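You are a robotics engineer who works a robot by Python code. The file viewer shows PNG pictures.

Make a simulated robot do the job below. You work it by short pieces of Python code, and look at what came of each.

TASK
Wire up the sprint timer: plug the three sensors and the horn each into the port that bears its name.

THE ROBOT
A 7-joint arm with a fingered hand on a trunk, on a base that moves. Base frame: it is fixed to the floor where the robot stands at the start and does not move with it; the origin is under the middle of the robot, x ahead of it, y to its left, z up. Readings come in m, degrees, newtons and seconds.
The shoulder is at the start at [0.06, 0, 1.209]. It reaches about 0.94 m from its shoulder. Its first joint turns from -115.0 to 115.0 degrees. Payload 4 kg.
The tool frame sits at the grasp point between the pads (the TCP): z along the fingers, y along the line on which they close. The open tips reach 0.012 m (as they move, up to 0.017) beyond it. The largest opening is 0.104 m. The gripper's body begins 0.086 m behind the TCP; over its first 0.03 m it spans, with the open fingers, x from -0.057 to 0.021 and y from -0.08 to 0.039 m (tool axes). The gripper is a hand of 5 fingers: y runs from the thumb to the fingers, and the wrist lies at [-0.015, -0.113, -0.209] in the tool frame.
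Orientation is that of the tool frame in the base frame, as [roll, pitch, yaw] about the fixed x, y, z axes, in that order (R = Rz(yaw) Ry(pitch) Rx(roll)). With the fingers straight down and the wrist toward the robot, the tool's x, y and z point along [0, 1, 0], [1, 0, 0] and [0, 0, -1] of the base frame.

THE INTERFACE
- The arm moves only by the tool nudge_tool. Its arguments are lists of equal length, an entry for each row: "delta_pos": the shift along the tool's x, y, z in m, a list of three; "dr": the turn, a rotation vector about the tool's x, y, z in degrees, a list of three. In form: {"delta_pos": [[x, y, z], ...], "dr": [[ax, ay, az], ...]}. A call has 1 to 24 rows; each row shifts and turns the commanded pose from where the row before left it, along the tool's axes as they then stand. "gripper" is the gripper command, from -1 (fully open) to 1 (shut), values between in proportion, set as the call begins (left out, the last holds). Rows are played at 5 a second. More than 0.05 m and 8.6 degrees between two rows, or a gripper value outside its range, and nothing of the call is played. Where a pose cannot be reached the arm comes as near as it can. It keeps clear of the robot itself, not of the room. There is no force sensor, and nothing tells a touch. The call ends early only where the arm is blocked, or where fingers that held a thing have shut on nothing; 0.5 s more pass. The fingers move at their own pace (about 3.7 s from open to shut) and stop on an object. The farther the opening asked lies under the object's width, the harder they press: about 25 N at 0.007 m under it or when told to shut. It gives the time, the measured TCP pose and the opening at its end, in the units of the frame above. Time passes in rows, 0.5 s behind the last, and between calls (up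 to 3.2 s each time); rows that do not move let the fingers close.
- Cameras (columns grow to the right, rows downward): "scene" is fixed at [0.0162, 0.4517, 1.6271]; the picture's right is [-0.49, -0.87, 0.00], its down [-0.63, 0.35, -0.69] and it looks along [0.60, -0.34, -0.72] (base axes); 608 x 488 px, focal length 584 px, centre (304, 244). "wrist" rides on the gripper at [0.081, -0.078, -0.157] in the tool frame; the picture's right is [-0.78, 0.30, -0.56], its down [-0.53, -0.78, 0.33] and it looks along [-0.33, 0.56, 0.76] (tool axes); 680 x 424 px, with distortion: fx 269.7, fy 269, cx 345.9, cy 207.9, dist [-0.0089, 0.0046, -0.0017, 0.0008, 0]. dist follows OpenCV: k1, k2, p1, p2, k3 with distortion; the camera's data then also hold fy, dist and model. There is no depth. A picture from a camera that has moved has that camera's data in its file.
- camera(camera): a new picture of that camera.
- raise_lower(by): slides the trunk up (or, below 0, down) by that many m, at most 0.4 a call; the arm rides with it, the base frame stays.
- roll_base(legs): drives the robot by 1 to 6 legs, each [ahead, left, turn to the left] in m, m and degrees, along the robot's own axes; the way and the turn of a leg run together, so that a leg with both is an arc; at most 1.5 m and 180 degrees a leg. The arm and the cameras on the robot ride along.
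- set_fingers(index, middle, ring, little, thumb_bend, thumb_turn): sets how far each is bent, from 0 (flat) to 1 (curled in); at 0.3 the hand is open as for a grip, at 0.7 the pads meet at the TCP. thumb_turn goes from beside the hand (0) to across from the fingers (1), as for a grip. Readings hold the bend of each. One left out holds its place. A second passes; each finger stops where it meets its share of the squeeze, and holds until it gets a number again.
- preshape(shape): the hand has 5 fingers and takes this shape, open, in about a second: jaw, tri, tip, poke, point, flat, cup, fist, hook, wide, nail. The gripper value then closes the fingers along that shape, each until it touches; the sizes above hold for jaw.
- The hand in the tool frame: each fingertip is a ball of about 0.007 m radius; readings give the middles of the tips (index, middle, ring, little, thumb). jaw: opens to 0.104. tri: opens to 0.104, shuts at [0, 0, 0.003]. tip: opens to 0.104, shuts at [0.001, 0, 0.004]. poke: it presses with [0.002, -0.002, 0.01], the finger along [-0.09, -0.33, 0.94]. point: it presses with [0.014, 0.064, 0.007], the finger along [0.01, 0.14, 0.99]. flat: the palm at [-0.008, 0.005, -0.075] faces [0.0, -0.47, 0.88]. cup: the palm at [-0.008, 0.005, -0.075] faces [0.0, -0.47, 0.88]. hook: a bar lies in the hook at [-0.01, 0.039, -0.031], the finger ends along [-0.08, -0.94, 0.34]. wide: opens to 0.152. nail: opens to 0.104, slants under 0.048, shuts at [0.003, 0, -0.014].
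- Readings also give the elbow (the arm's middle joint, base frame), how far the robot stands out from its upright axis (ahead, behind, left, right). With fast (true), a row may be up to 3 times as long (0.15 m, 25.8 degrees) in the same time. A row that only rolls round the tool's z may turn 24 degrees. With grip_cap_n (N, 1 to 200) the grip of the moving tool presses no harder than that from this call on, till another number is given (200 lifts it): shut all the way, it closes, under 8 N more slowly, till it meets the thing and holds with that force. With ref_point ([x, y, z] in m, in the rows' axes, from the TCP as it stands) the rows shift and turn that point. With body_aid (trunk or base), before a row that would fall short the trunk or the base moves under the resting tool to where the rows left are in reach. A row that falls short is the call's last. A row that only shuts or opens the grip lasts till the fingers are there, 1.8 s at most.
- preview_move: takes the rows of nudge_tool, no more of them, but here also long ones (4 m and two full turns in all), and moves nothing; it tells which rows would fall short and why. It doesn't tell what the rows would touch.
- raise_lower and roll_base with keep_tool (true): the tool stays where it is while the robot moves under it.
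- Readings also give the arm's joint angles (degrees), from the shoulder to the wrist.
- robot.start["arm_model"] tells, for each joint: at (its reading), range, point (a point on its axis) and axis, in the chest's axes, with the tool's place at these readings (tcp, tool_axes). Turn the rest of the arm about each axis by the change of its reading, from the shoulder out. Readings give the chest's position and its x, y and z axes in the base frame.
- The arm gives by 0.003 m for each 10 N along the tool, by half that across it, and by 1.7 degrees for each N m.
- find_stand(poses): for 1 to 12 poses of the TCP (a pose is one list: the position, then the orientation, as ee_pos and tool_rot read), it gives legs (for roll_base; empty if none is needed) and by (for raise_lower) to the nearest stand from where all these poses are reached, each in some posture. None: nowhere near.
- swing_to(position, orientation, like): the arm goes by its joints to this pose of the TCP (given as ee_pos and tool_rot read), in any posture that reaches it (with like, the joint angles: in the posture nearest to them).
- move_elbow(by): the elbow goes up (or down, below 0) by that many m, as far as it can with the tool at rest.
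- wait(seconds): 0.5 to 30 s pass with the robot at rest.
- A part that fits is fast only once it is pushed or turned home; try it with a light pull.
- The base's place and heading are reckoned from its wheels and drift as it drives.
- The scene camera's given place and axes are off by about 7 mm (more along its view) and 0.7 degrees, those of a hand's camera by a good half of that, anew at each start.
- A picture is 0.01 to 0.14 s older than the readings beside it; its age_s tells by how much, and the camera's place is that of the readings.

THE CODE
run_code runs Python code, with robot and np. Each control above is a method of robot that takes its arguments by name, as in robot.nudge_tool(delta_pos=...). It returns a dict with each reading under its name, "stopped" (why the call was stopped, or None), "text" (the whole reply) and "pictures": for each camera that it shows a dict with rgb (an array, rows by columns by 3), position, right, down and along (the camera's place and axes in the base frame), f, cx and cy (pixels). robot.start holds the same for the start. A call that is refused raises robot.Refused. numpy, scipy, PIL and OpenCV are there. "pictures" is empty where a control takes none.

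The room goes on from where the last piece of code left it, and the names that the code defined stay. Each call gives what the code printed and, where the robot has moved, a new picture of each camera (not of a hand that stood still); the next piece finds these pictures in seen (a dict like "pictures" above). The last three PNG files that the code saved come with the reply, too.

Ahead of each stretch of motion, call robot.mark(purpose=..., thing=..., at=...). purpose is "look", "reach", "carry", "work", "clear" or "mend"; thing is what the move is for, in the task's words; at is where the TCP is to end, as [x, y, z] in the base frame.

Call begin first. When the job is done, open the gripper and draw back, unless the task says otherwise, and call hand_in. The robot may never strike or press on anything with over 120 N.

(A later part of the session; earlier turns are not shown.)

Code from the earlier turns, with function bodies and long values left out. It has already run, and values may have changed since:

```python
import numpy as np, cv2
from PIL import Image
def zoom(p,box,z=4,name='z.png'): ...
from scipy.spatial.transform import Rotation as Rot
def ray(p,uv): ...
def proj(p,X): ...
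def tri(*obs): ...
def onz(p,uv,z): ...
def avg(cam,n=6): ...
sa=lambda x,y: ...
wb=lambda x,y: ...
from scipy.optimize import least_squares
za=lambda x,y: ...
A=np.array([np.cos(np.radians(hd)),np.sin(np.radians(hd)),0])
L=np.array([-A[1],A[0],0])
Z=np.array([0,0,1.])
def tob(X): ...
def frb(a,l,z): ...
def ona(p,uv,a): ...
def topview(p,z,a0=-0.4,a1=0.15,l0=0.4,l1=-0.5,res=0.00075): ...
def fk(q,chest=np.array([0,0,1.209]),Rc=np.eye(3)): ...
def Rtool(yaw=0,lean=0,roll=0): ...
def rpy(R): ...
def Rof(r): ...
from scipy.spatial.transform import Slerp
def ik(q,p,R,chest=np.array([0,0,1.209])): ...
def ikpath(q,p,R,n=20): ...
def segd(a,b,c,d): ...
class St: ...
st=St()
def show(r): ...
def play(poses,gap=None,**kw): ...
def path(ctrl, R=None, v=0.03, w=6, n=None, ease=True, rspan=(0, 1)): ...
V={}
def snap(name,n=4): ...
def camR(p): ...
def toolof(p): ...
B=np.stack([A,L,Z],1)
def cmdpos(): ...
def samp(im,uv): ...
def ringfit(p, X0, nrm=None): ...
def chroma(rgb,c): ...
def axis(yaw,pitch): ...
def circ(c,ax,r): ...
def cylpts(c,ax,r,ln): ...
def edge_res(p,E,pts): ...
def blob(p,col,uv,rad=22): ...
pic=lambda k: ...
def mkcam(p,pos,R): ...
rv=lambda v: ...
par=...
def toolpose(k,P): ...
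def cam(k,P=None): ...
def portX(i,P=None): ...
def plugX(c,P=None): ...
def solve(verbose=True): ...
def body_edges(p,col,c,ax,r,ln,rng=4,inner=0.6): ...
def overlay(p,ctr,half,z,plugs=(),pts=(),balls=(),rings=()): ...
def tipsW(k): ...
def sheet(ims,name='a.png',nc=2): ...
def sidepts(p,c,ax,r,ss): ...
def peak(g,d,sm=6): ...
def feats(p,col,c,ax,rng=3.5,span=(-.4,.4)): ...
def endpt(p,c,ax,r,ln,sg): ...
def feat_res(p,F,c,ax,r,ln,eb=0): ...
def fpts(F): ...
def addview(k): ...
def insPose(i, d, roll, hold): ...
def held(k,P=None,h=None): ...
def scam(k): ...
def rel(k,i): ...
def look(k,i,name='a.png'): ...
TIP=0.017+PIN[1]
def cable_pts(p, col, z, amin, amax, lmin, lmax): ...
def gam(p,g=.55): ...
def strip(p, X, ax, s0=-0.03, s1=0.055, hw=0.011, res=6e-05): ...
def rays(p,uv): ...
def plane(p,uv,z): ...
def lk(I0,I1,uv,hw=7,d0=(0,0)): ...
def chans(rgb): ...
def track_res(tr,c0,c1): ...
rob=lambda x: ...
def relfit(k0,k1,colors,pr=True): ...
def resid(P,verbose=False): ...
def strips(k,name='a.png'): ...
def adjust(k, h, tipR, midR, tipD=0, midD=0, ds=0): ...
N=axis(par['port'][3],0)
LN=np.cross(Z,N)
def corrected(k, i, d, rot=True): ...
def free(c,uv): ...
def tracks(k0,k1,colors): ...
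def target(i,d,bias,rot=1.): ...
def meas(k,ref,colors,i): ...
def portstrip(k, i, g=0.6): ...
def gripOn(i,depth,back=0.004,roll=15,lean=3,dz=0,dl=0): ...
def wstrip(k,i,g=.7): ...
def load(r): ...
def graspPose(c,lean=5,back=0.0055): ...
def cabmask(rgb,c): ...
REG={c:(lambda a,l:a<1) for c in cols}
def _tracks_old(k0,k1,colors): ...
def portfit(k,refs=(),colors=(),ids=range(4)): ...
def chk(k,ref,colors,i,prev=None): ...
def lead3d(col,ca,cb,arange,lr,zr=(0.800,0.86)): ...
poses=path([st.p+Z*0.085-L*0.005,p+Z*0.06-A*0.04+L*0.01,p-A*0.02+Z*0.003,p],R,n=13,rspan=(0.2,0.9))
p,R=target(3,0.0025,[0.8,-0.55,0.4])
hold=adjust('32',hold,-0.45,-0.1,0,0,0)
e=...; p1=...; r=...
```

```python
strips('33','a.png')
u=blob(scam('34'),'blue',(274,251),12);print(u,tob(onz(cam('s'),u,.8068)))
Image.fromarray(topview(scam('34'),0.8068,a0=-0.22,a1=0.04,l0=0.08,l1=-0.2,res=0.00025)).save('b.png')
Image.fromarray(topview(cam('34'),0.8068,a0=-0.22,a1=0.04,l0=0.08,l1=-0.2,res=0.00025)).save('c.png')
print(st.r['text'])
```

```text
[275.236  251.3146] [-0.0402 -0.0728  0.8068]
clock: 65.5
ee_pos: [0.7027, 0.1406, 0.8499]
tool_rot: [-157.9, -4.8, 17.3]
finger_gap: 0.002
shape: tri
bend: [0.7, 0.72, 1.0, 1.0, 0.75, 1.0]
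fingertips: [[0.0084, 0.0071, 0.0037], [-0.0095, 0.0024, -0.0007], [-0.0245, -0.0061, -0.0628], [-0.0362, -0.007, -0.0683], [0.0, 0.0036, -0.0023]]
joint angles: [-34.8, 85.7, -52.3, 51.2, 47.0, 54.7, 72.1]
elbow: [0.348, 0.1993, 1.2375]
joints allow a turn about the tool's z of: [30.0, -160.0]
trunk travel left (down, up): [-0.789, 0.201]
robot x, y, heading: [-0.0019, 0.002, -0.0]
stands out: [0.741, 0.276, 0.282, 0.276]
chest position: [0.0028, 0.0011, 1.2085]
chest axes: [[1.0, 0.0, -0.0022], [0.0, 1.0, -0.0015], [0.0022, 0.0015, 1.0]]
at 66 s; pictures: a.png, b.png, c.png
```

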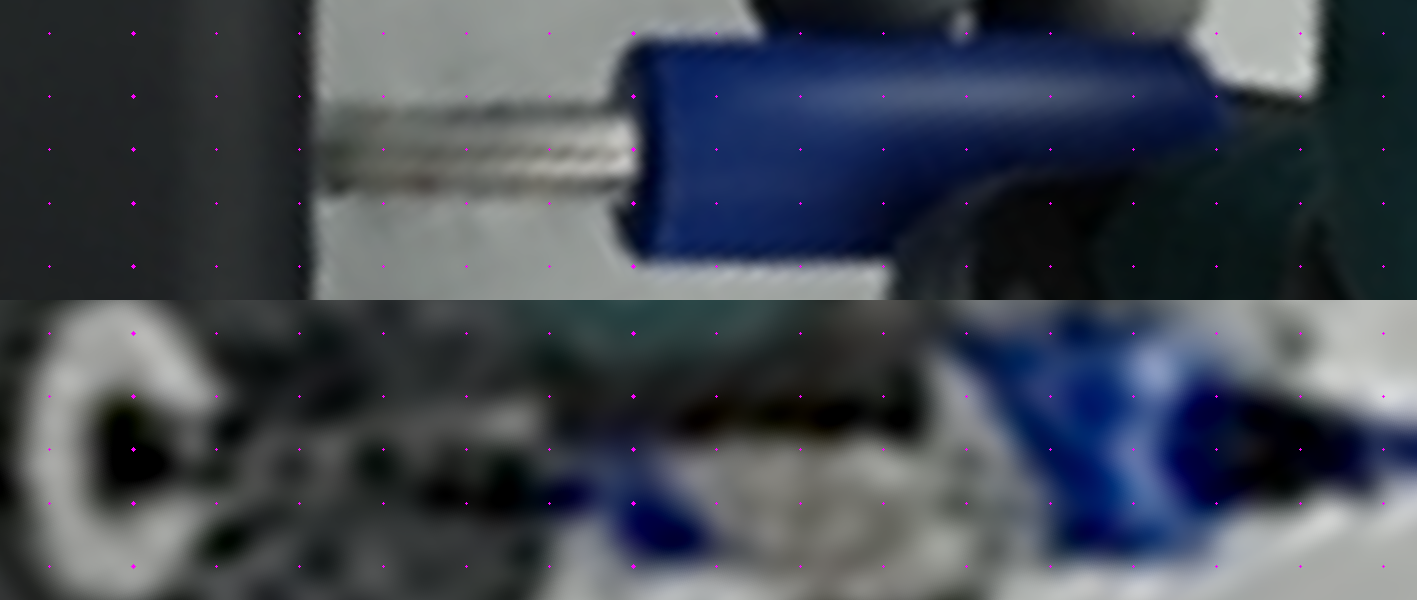

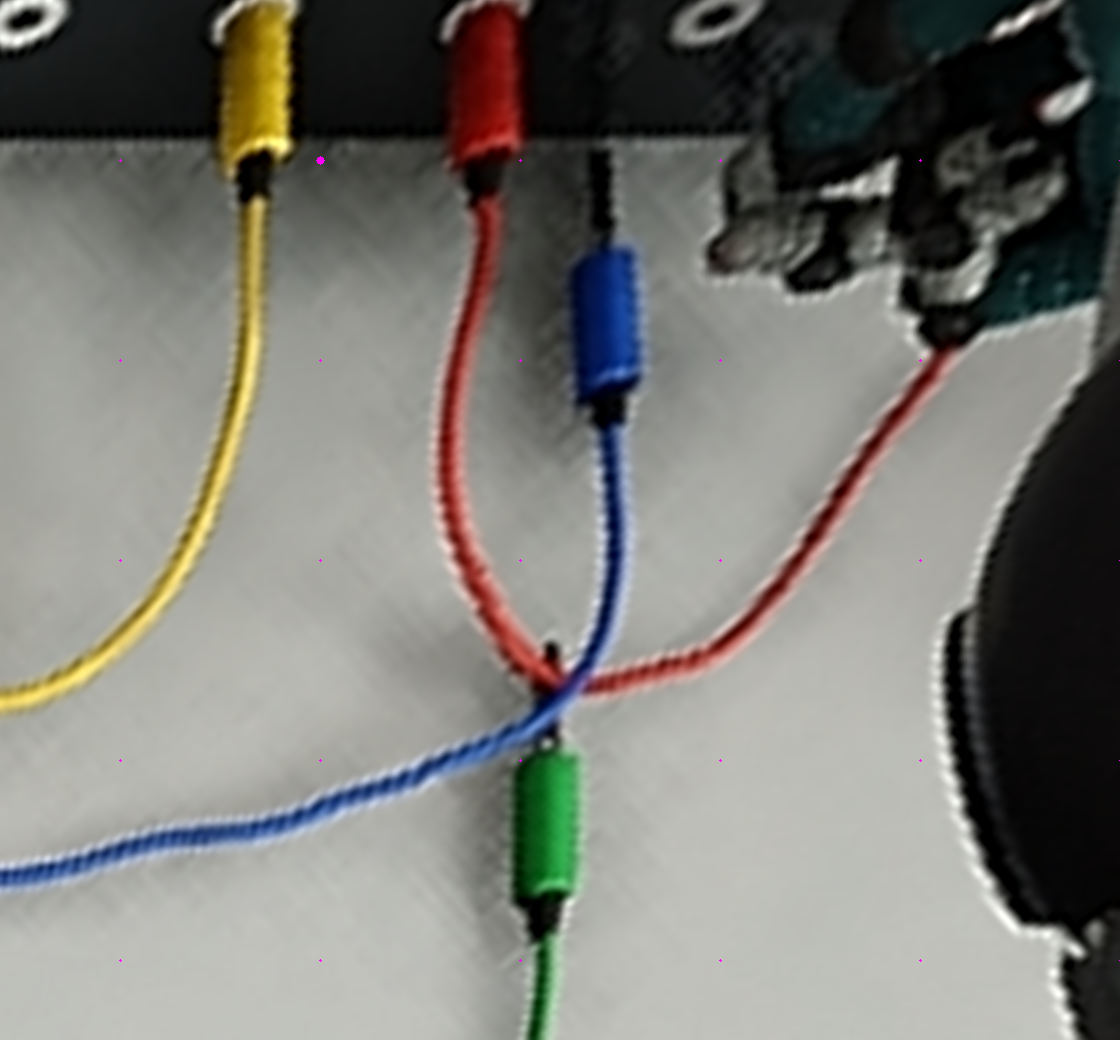

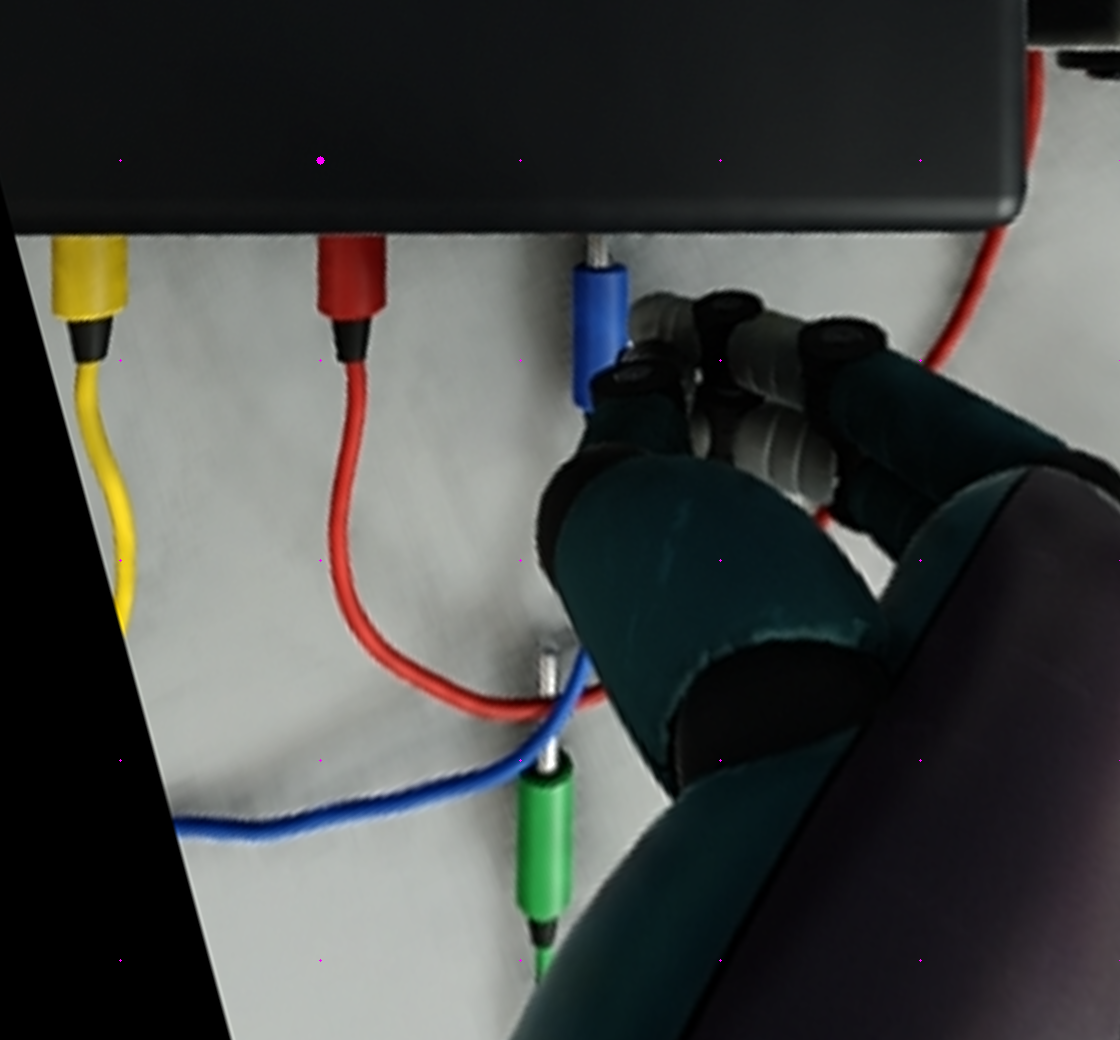

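```python
def fitlying(c,cams,x0):
    x=np.array(x0,float)
    mk=lambda x:(frb(x[0]/1000,x[1]/1000,x[3]/1000),axis(x[2],x[4]))
    for it in range(3):
        Fs=[feats(q,c,*mk(x),span=sp) for q,sp in cams]
        f=lambda x:np.concatenate([feat_res(q,{k:v for k,v in F.items() if k!='rear' or sp[0]<-.3},*mk(x),.007,.0338,-.18*('dist' not in q)) for (q,sp),F in zip(cams,Fs)]+[[(x[3]-806.8)/1,x[4]/2]])
        x=least_squares(f,x).x
    return x,mk(x)
x,(X,ax)=fitlying('blue',[(scam('34'),(-.4,.4)),(cam('34'),(0.1,.42))],[-41,-71,1,806.8,0]);print(x)
sheet([strip(gam(q,.7),X,ax,hw=.009) for q in(cam('34'),scam('34'))],'a.png',1)
# the hand's side view in the tool plane x = 0.002 (1 cm grid)
k='14';t,R=toolpose(k,par);yy=np.arange(-.08,.07,.00015);zz=np.arange(-.10,.02,.00015)
G=t+R[:,0]*.002+yy[None,:,None]*R[:,1]+zz[:,None,None]*R[:,2];uv=proj(cam(k),G.reshape(-1,3)).reshape(len(zz),len(yy),2).astype(np.float32)
im=cv2.remap(gam(cam(k),.6)['rgb'],uv[...,0],uv[...,1],cv2.INTER_CUBIC)
for y in np.arange(-8,7):
    for z in np.arange(-10,2):cv2.circle(im,(int((y/100+.08)/.00015),int((z/100+.1)/.00015)),5 if y==0 and z==0 else 2,(255,0,255),-1)
Image.fromarray(im).save('b.png')
```

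```text
[-43.6931 -70.5074   2.2803 807.6457  -0.7847]
at 66 s; pictures: a.png, b.png
```

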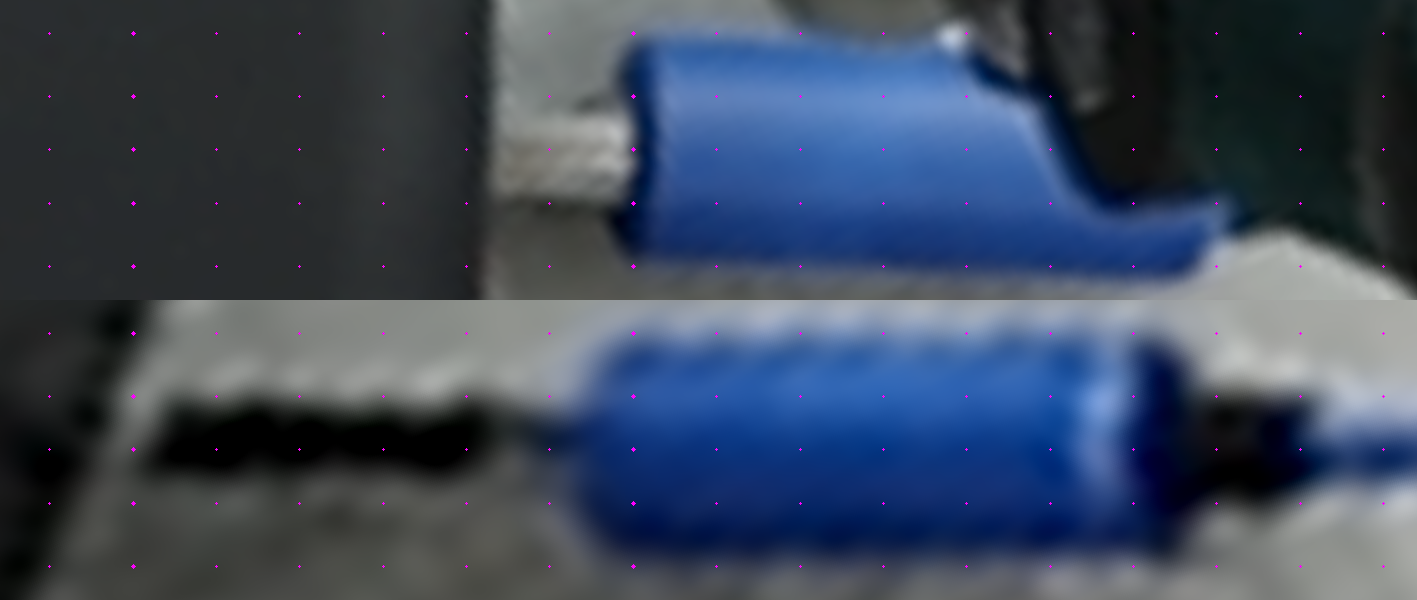

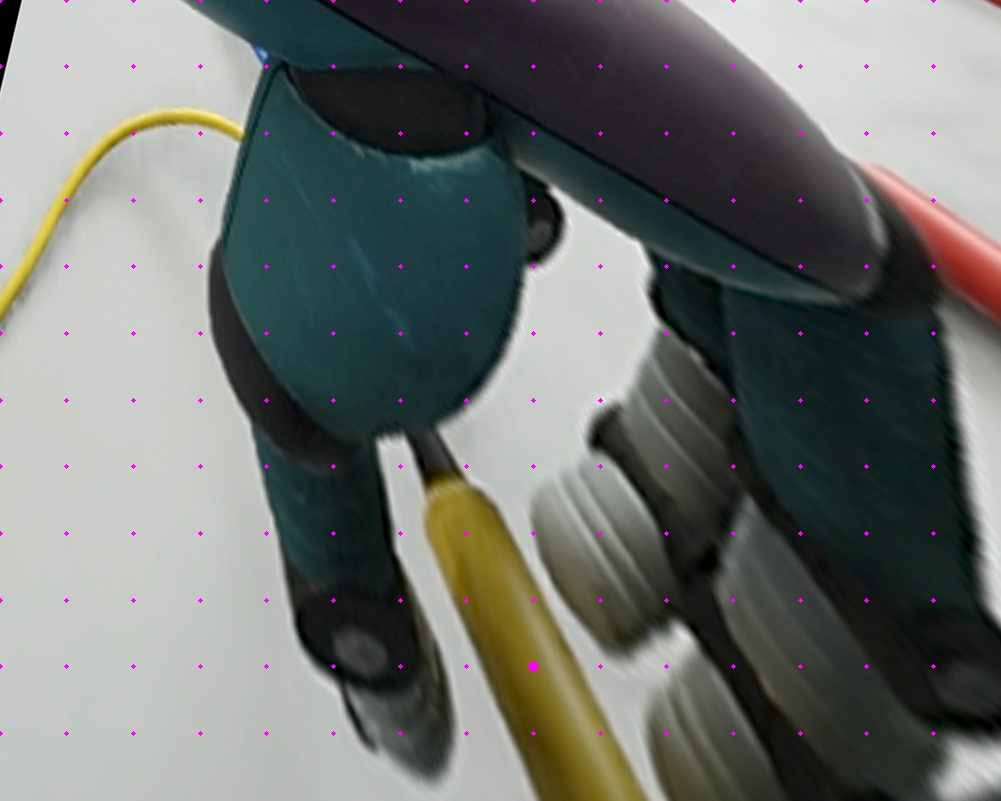

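```python
par0={k:v.copy() for k,v in par.items()}
par['blue']=np.array([-43.0,-70.3,1.0]);lying=['blue','green']
g,Rg=graspPose('blue',lean=3,back=0.0055)
robot.mark(purpose='mend',thing='plug of the horn',at=list(g))
r=play(path([st.p-N*0.008+L*0.003,g+Z*0.03,g+Z*0.017],Rg,n=6),gap=0.026)
snap('35');addview('35');relfit('22','35',['green']);print((toolpose('35',par)[0]-st.p)@B*1000)
X,ax=plugX('blue');sheet([strip(gam(cam('35'),.7),X,ax,hw=.009)],'a.png',1)
```

```text
t 67.3 stop None bench [-0.0467 -0.0713  0.8284] err mm [ 2.  -0.9  0.9] rot err [-0.2  -0.   -0.12] gap 0.0256
 q [-45.7, 95.6, -64.1, 49.0, 36.1, 55.8, 88.6] elbow [-0.3779  0.1609  1.1759] chest [0.0026, 0.0014, 1.2085] bend [0.59, 0.6, 0.95, 0.96, 0.6, 1.0]
 tips [[0.0086, 0.0211, 0.0046], [-0.0091, 0.021, 0.0045], [-0.0256, -0.0067, -0.0548], [-0.0355, -0.0077, -0.0627], [0.0002, -0.0212, 0.0033]]
22 35 n 3 30 rms 0.05 0.29 d [-1.3   1.08 -0.11] [ 0.21 -0.19  0.16] sd [0.32 0.59 0.37 0.03 0.06 0.03]
[0.6866 0.2218 0.792 ]
at 67 s; pictures: scene, wrist, a.png
```

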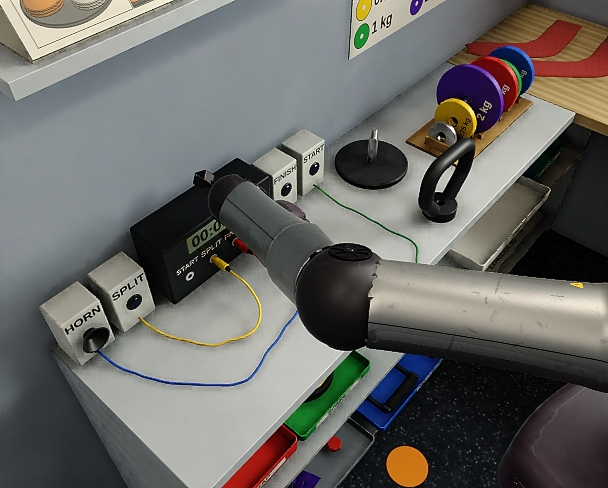

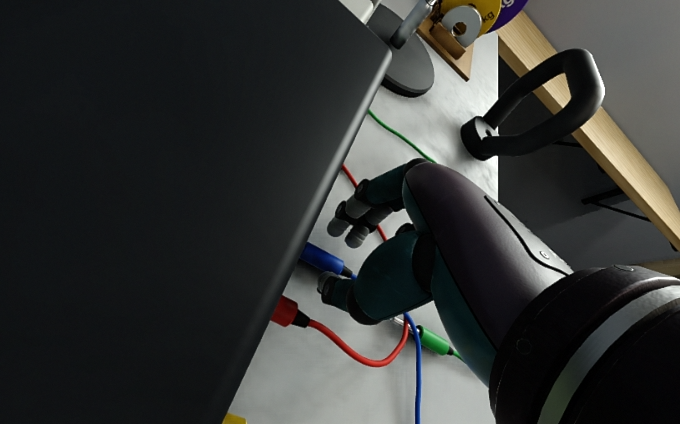

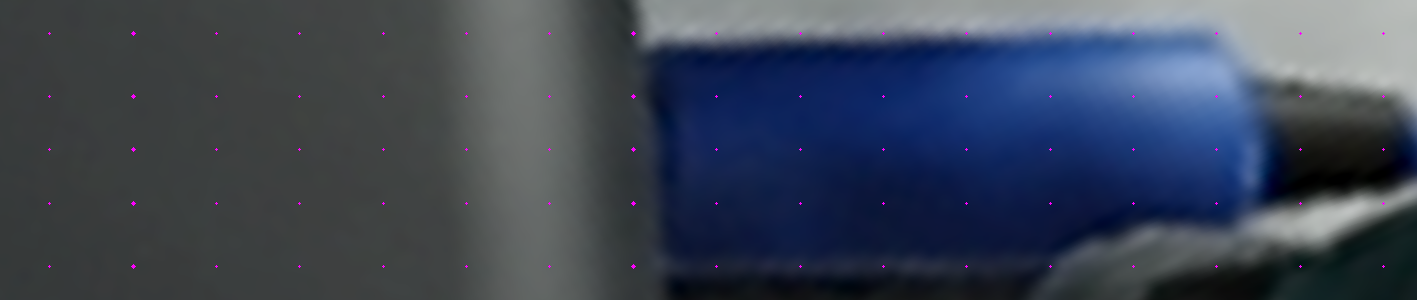

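```python
par['blue']=np.array([-44.2,-70.2,2.0])
g,Rg=graspPose('blue',lean=3,back=0.006);g2=g.copy();g2[2]=0.8085
r=play(path([g2],Rg,n=4),gap=0.021)
r=play([(st.p,st.R)],gap=0,grip_cap_n=10)
snap('36');addview('36');relfit('35','36',['green','red'])
t,R=toolpose('36',par);X,ax=plugX('blue');print(tob(t))
hold=dict(c=R.T@(X-t),ax=R.T@ax);print(hold)
sheet([strip(gam(cam(k),.7),X,ax,hw=.014) for k in('35','36')],'a.png',1)
```

```text
t 68.7 stop None bench [-0.0497 -0.0725  0.8115] err mm [ 0.7 -2.1  3. ] rot err [-0.1   0.1  -0.31] gap 0.0204
 q [-45.2, 97.2, -63.6, 48.1, 35.9, 54.4, 88.9] elbow [-0.3755  0.1595  1.1648] chest [0.0011, 0.0022, 1.2093] bend [0.62, 0.63, 0.95, 0.96, 0.63, 1.0]
 tips [[0.0089, 0.0175, 0.0041], [-0.0088, 0.0168, 0.0027], [-0.0251, -0.0074, -0.0564], [-0.0355, -0.0077, -0.0627], [-0.0001, -0.0161, 0.0028]]
t 70.4 stop None bench [-0.0491 -0.0718  0.8124] err mm [ 1.3 -1.3  3.9] rot err [-0.1   0.1  -0.31] gap 0.01
 q [-45.2, 97.2, -63.6, 48.0, 35.9, 54.4, 88.9] elbow [-0.3755  0.1595  1.1648] chest [0.0013, 0.0024, 1.2091] bend [0.67, 0.67, 1.0, 1.0, 0.66, 1.0]
 tips [[0.0075, 0.0111, 0.0045], [-0.009, 0.0111, 0.0034], [-0.0245, -0.0078, -0.0617], [-0.0364, -0.0068, -0.0675], [-0.0013, -0.0134, 0.0032]]
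35 36 n 2 35 rms 0.06 0.25 d [ 0.22 -0.27 -0.81] [-0.02 -0.07  0.19] sd [0.17 0.38 0.4  0.1  0.07 0.02]
[-0.0489 -0.072   0.8116]
{'c': array([ 0.0045, -0.0017,  0.0051]), 'ax': array([ 0.9987, -0.0021,  0.0519])}
at 70 s; pictures: scene, wrist, a.png
```

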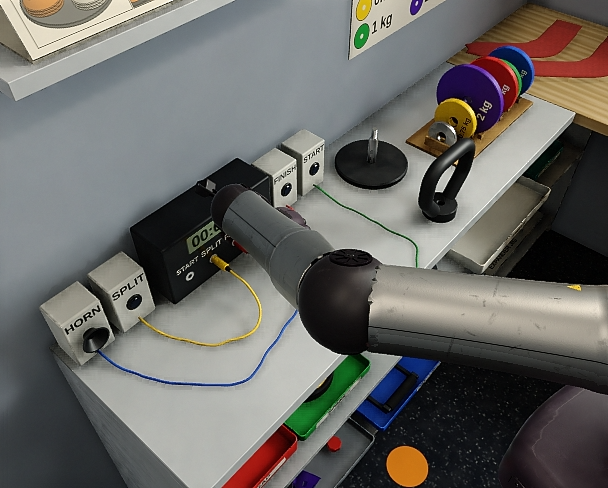

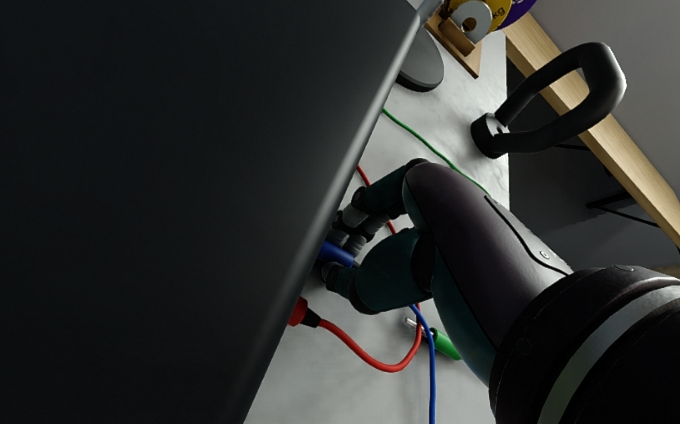

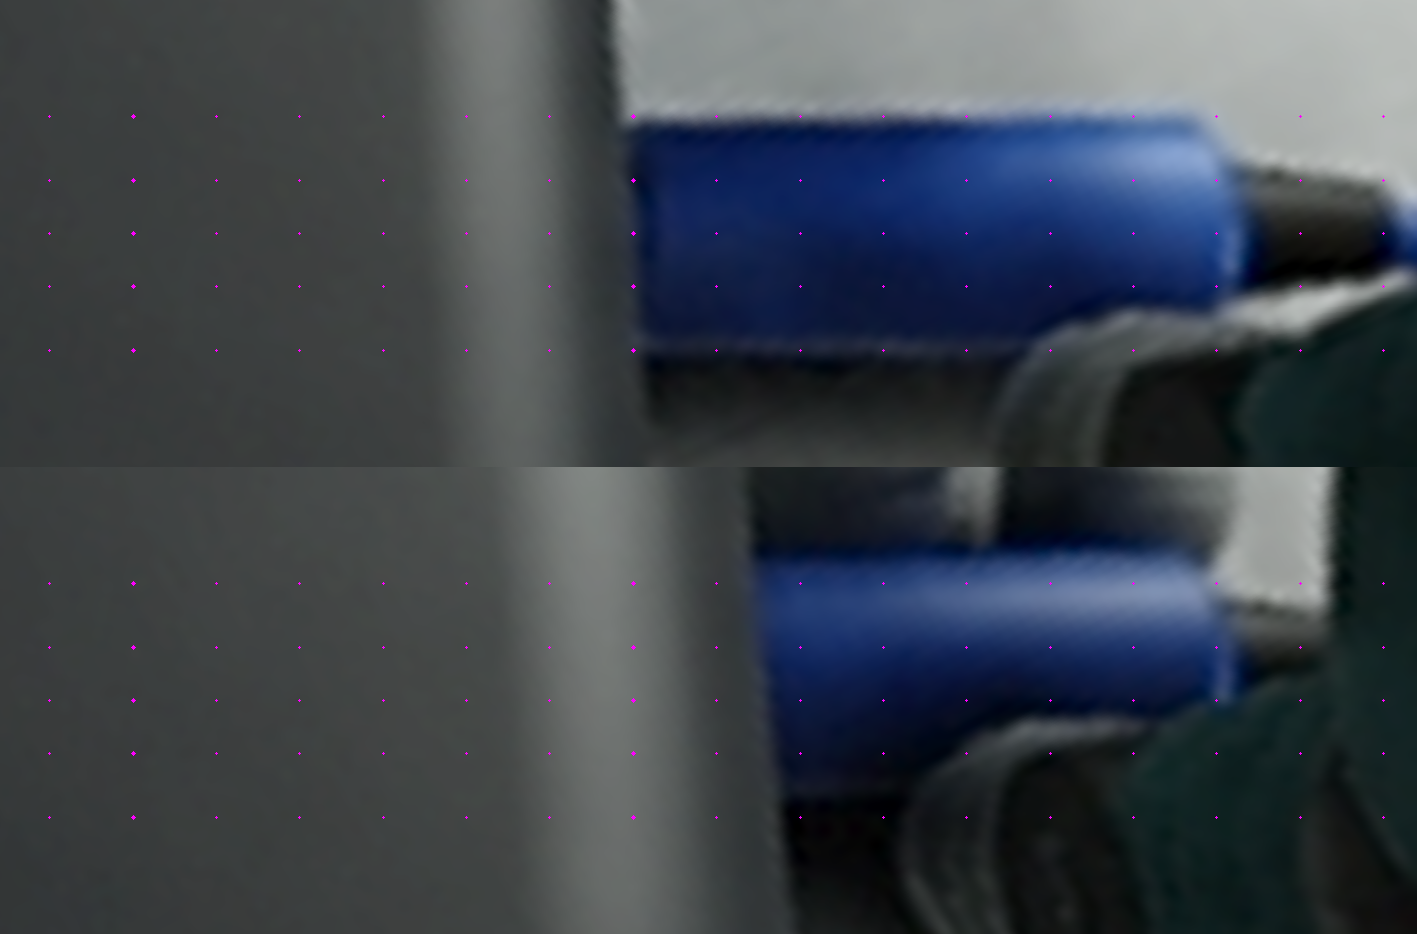

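```python
lying=['green']
hold=adjust('36',hold,0.8,1.5,0,0,0.3);print(hold)
p,R=insPose(3,0.026,22,hold);print(tob(p))
robot.mark(purpose='carry',thing='plug of the horn',at=list(p))
r=play(path([st.p+Z*0.015-A*0.003,p-Z*0.01-A*0.004,p],R,n=8,rspan=(0.2,1)))
snap('37',8);addview('37')
relfit('32','37',['green','red']);rel('37',3);relfit('31','37',['green','red']);rel('37',3);strips('37');print((toolpose('37',par)[0]-st.p)@B*1000)
```

```text
{'c': array([ 0.0049, -0.0003,  0.0045]), 'ax': array([ 0.9982, -0.0157,  0.058 ])}
[-0.0706 -0.0755  0.8487]
t 72.6 stop None bench [-0.069  -0.0768  0.85  ] err mm [ 1.6 -1.2  1.3] rot err [-0.1   0.25  0.15] gap 0.0079
 q [-37.4, 83.2, -51.3, 59.0, 46.8, 52.9, 68.1] elbow [-0.3583  0.1139  1.2523] chest [0.0029, 0.0016, 1.2111] bend [0.66, 0.67, 1.0, 1.0, 0.68, 1.0]
 tips [[0.0091, 0.012, 0.0041], [-0.0078, 0.0117, 0.0024], [-0.0258, -0.004, -0.0658], [-0.0372, -0.0064, -0.0698], [-0.0015, -0.0125, 0.0023]]
32 37 n 18 33 rms 0.09 0.05 d [-1.22 -0.07 -0.18] [-0.08 -0.03  0.01] sd [0.26 0.17 0.19 0.02 0.05 0.04]
37 tip-port mm (a,l,z) [-25.63  -1.18   0.92] yaw,pitch [ 0.15 -0.22]
31 37 n 27 36 rms 0.18 0.08 d [-0.87  0.18  0.21] [-0.05 -0.01  0.02] sd [0.32 0.13 0.16 0.03 0.06 0.06]
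37 tip-port mm (a,l,z) [-25.28  -0.91   1.29] yaw,pitch [ 0.17 -0.24]
[ 0.7478 -1.058   1.5146]
at 73 s; pictures: scene, wrist, a.png
```

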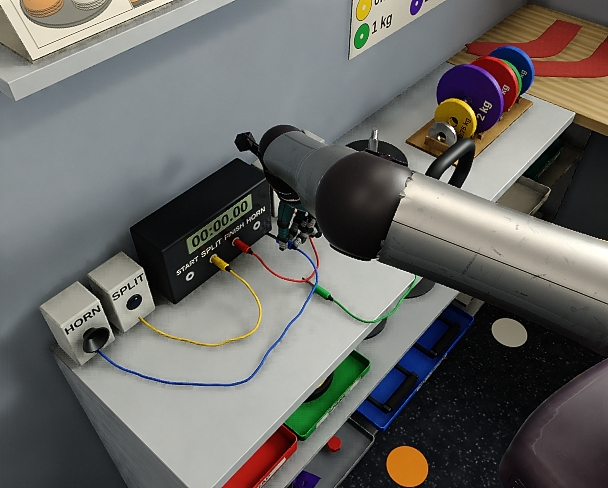

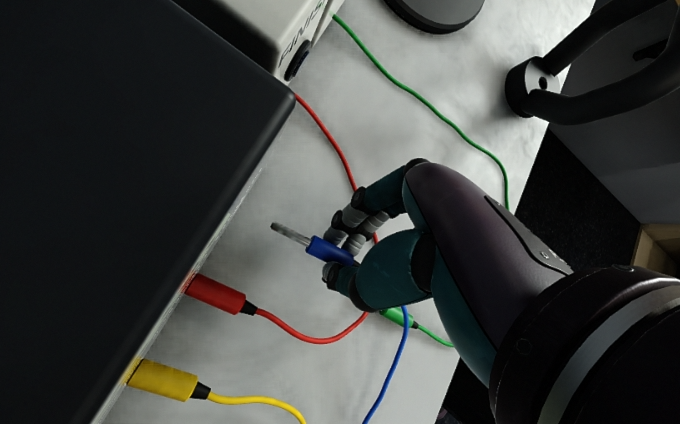

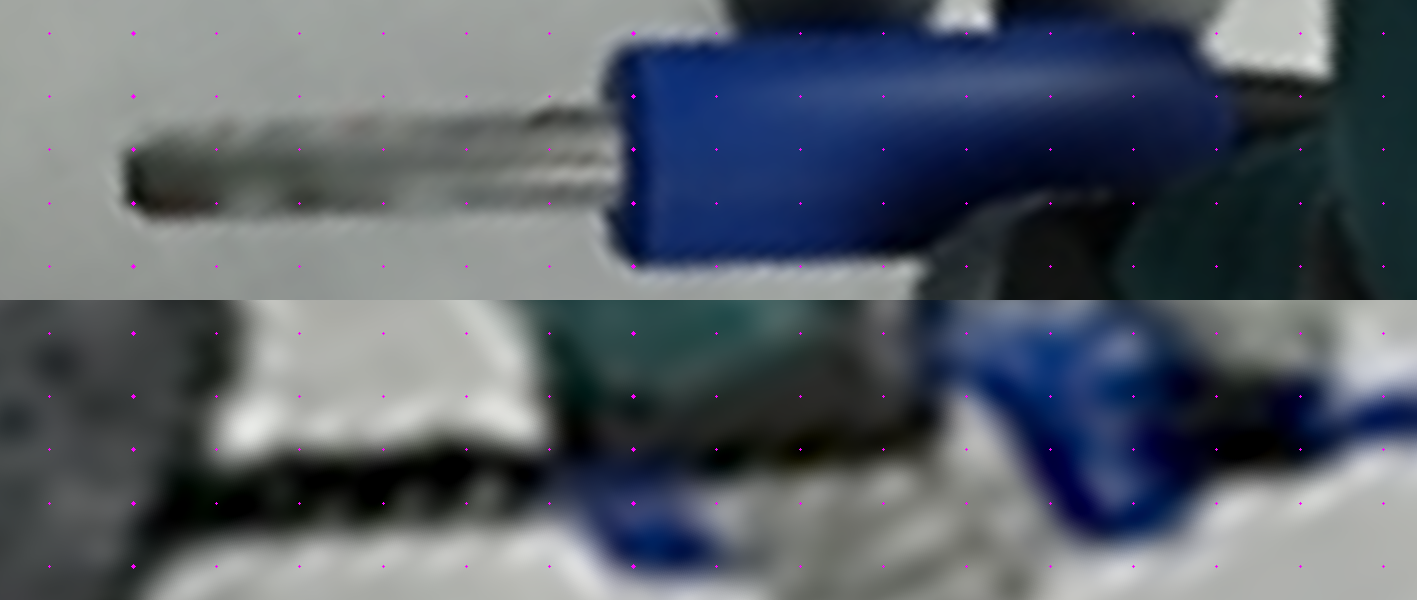

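```python
def refit(k,h,w,sc,ds=0):
    # w, sc: two (column, row) readings of the plug's axis in the wrist and scene strips
    X,ax=held(k,h=h);ns=[];ds_=[]
    for c,rd,y0 in((cam(k),w,150),(cam('s'),sc,450)):
        v=c['position']-X;v-=ax*(v@ax);u=np.cross(v,ax);u/=np.linalg.norm(u)
        P2=[X+ax*(.055-x*.00006)+u*(y-y0)*.00006 for x,y in rd]
        n=np.cross(P2[0]-c['position'],P2[1]-c['position']);n/=np.linalg.norm(n);ns.append(n);ds_.append(n@c['position'])
    a=np.cross(*ns);a*=np.sign(a@ax)/np.linalg.norm(a)
    c=cam(k)['position'];n3=np.cross(ns[0],X+ax*(TIP+ds/1000)-c)
    T=np.linalg.solve(np.array(ns+[n3]),ds_+[n3@c]);t,R=toolpose(k,par)
    return dict(c=R.T@(T-a*TIP-t),ax=R.T@a)
h37=hold;V['37']['s']=avg('scene',16)
hold=refit('37',h37,[(170,173),(620,157)],[(300,495),(1250,420)],0.5);print(hold);rel('37',3);strips('37')
```

```text
{'c': array([ 0.0051, -0.0002,  0.0044]), 'ax': array([ 0.9885, -0.0133,  0.1508])}
37 tip-port mm (a,l,z) [-25.26   0.41  -2.75] yaw,pitch [ 2.04 -5.25]
at 73 s; pictures: a.png
```

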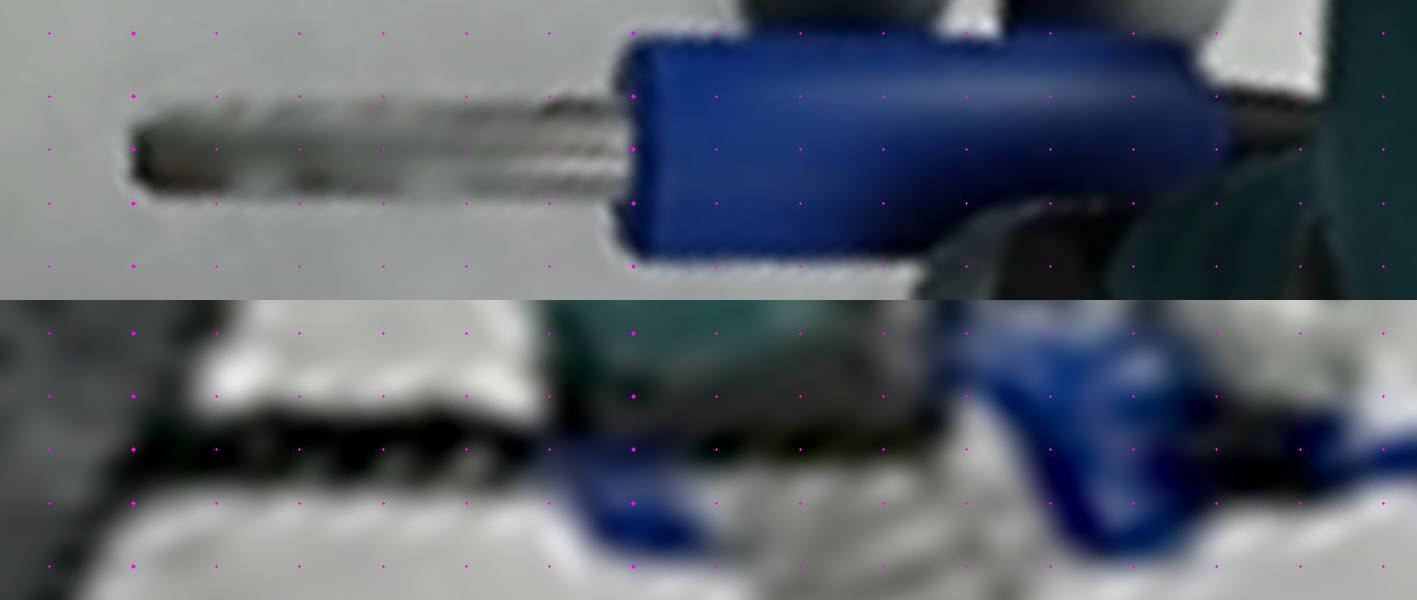

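```python
p,R=target(3,0.003,[0.7,-0.3,1.0]);print((p-st.p)@B*1000)
robot.mark(purpose='carry',thing='plug of the horn',at=list(p))
Rm=Slerp([0,1],Rot.from_matrix([st.R,R]))
r=play([(p-N*d,Rm(u).as_matrix()) for d,u in((0.018,.35),(0.012,.75),(0.007,1),(0.003,1),(0,1))])
meas('38','32',['green','red'],3);relfit('37','38',['green','red']);rel('38',3);
```

```text
[21.701   0.7651 -1.5436]
t 74.0 stop None bench [-0.0476 -0.075   0.8475] err mm [ 1.3 -0.2  0.3] rot err [ 0.14  0.14 -0.13] gap 0.0079
 q [-37.1, 83.9, -50.9, 57.9, 48.8, 48.6, 70.8] elbow [-0.3581  0.1142  1.2504] chest [0.003, 0.0016, 1.2111] bend [0.66, 0.67, 1.0, 1.0, 0.68, 1.0]
 tips [[0.0091, 0.012, 0.0041], [-0.0078, 0.0117, 0.0024], [-0.0258, -0.004, -0.0658], [-0.0372, -0.0064, -0.0698], [-0.0015, -0.0125, 0.0023]]
32 38 n 19 42 rms 0.15 0.07 d [-0.34  0.18 -0.51] [-0.02 -0.13  0.01] sd [0.26 0.24 0.28 0.03 0.05 0.04]
38 tip-port mm (a,l,z) [-2.71  0.17 -1.17] yaw,pitch [-0.11 -0.01]
true-cmd [ 0.98 -0.03 -0.16]
37 38 n 20 33 rms 0.04 0.04 d [-0.39  0.18 -0.34] [ 0.01 -0.13  0.01] sd [0.19 0.13 0.26 0.04 0.03 0.03]
38 tip-port mm (a,l,z) [-2.77  0.16 -1.  ] yaw,pitch [-0.11 -0.02]
at 74 s; pictures: scene, wrist, a.png
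```

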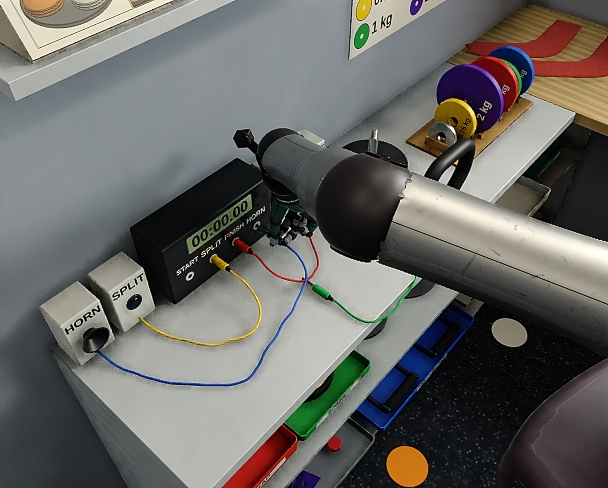

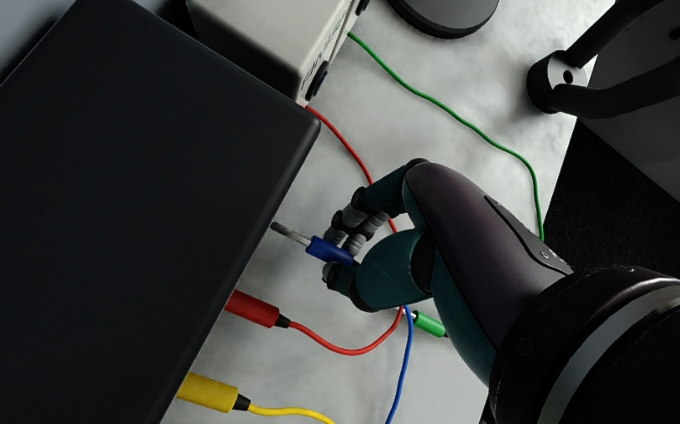

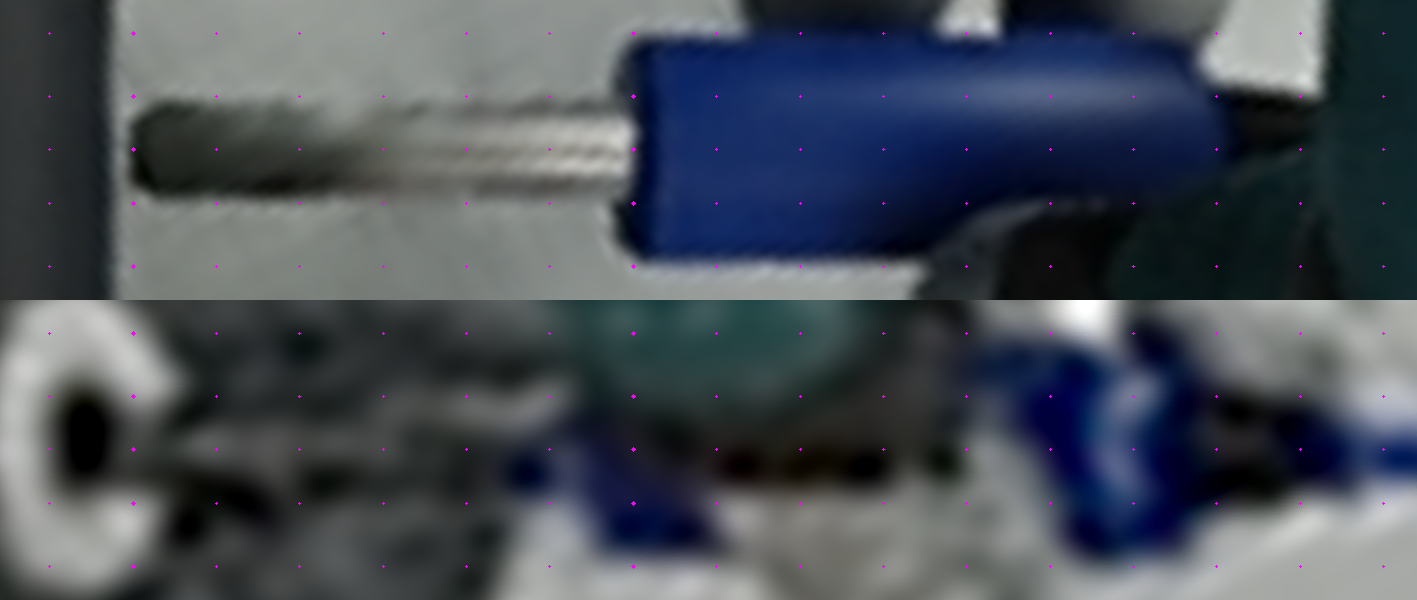

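```python
p1=st.p+Z*0.0007
robot.mark(purpose='work',thing='plug of the horn into the HORN port',at=list(p1+N*0.034))
r=play([(p1+N*d,st.R) for d in(0.001,0.0025,0.0045,0.0065)]);print('load',load(r),load(V['38']['r']))
e=meas('39','38',['green','red'],3)
```

```text
t 75.1 stop None bench [-0.0417 -0.0767  0.85  ] err mm [ 0.7 -2.   2.1] rot err [ 0.14  0.14 -0.13] gap 0.0079
 q [-36.4, 84.3, -51.1, 56.3, 48.4, 49.6, 71.5] elbow [-0.3588  0.1093  1.2515] chest [0.003, 0.0016, 1.2111] bend [0.66, 0.67, 1.0, 1.0, 0.68, 1.0]
 tips [[0.0094, 0.0107, 0.0039], [-0.0078, 0.0117, 0.0024], [-0.0258, -0.004, -0.0658], [-0.0372, -0.0064, -0.0698], [-0.0015, -0.0125, 0.0023]]
load [ 0.9 -3.5] [ 0.9 -3.5]
38 39 n 24 51 rms 0.03 0.04 d [-0.47  0.91 -0.79] [-0.03 -0.11  0.02] sd [0.2  0.13 0.17 0.02 0.03 0.03]
39 tip-port mm (a,l,z) [ 3.02 -0.83  1.04] yaw,pitch [-0.11 -0.03]
true-cmd [ 0.22 -1.04  1.36]
at 75 s; pictures: scene, wrist, a.png
```

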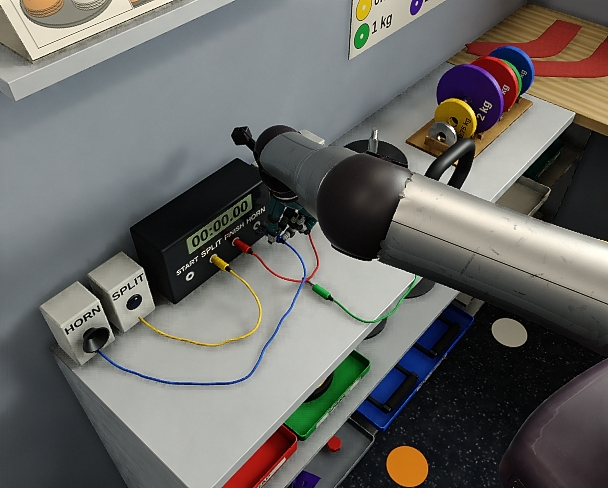

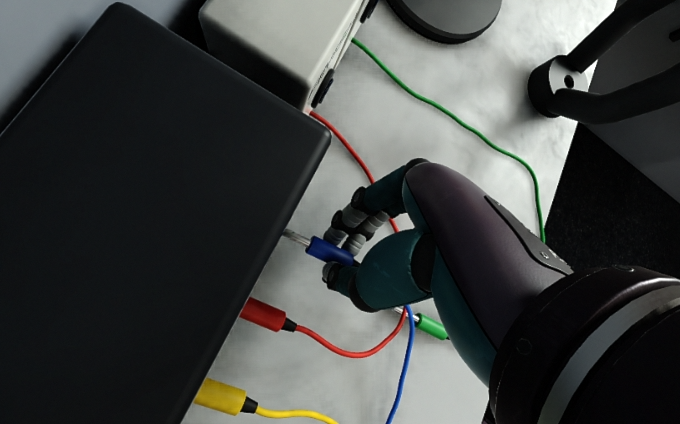

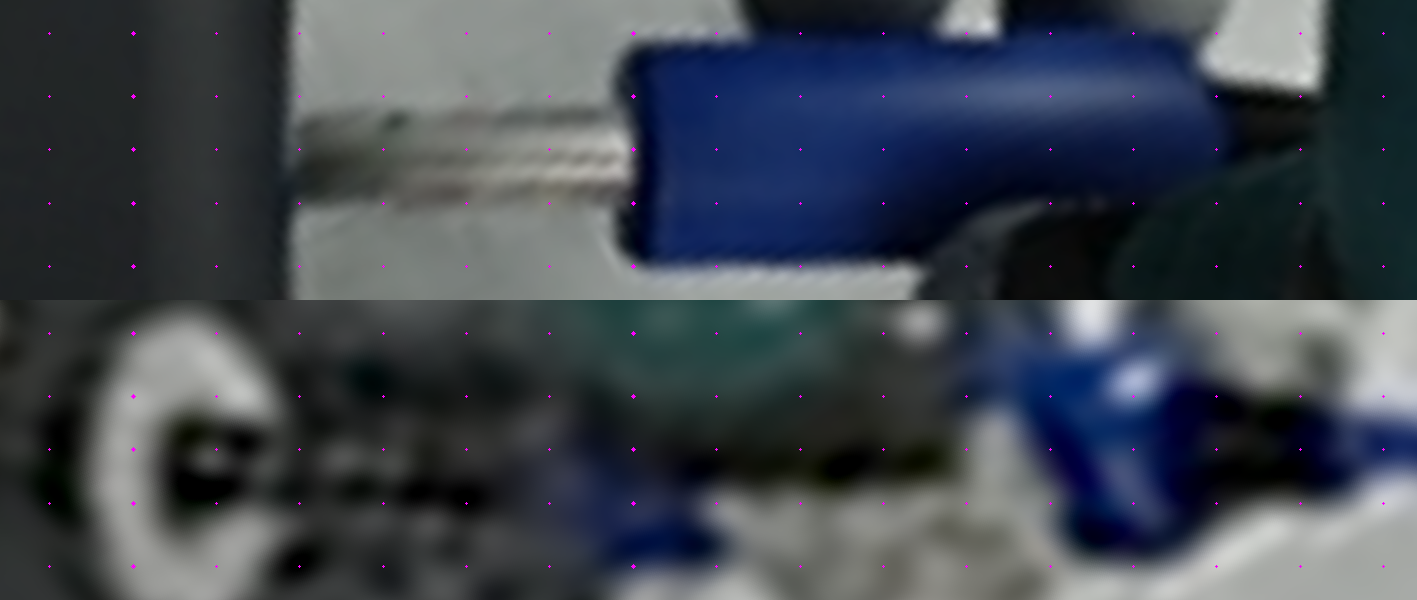

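```python
p1=st.p+LN*0.0006-Z*0.0009
r=play([(p1+N*d,st.R) for d in(0.0015,0.004,0.007,0.0095,0.012)]);print('load',load(r))
e=meas('40','39',['green','red'],3)
sheet([portstrip('40',3),wstrip('40',3)],'b.png',1)
```

```text
t 76.6 stop None bench [-0.031  -0.0749  0.8486] err mm [-0.7 -0.8  1.6] rot err [ 0.14  0.24 -0.23] gap 0.0077
 q [-35.0, 85.8, -51.6, 51.8, 47.7, 51.6, 73.6] elbow [-0.3536  0.1025  1.238 ] chest [0.0024, 0.0013, 1.2111] bend [0.66, 0.66, 1.0, 1.0, 0.67, 1.0]
 tips [[0.0094, 0.0107, 0.0039], [-0.0096, 0.0118, 0.0042], [-0.0258, -0.004, -0.0658], [-0.0372, -0.0064, -0.0698], [-0.0013, -0.0121, 0.0033]]
load [-4.5 -3.7]
39 40 n 19 56 rms 0.04 0.06 d [ 0.16 -0.73 -0.4 ] [ 0.   -0.03  0.05] sd [0.26 0.23 0.29 0.04 0.05 0.04]
40 tip-port mm (a,l,z) [14.28 -0.82 -0.13] yaw,pitch [-0.17 -0.21]
true-cmd [-0.51 -1.57  1.25]
at 77 s; pictures: scene, wrist, a.png, b.png
```

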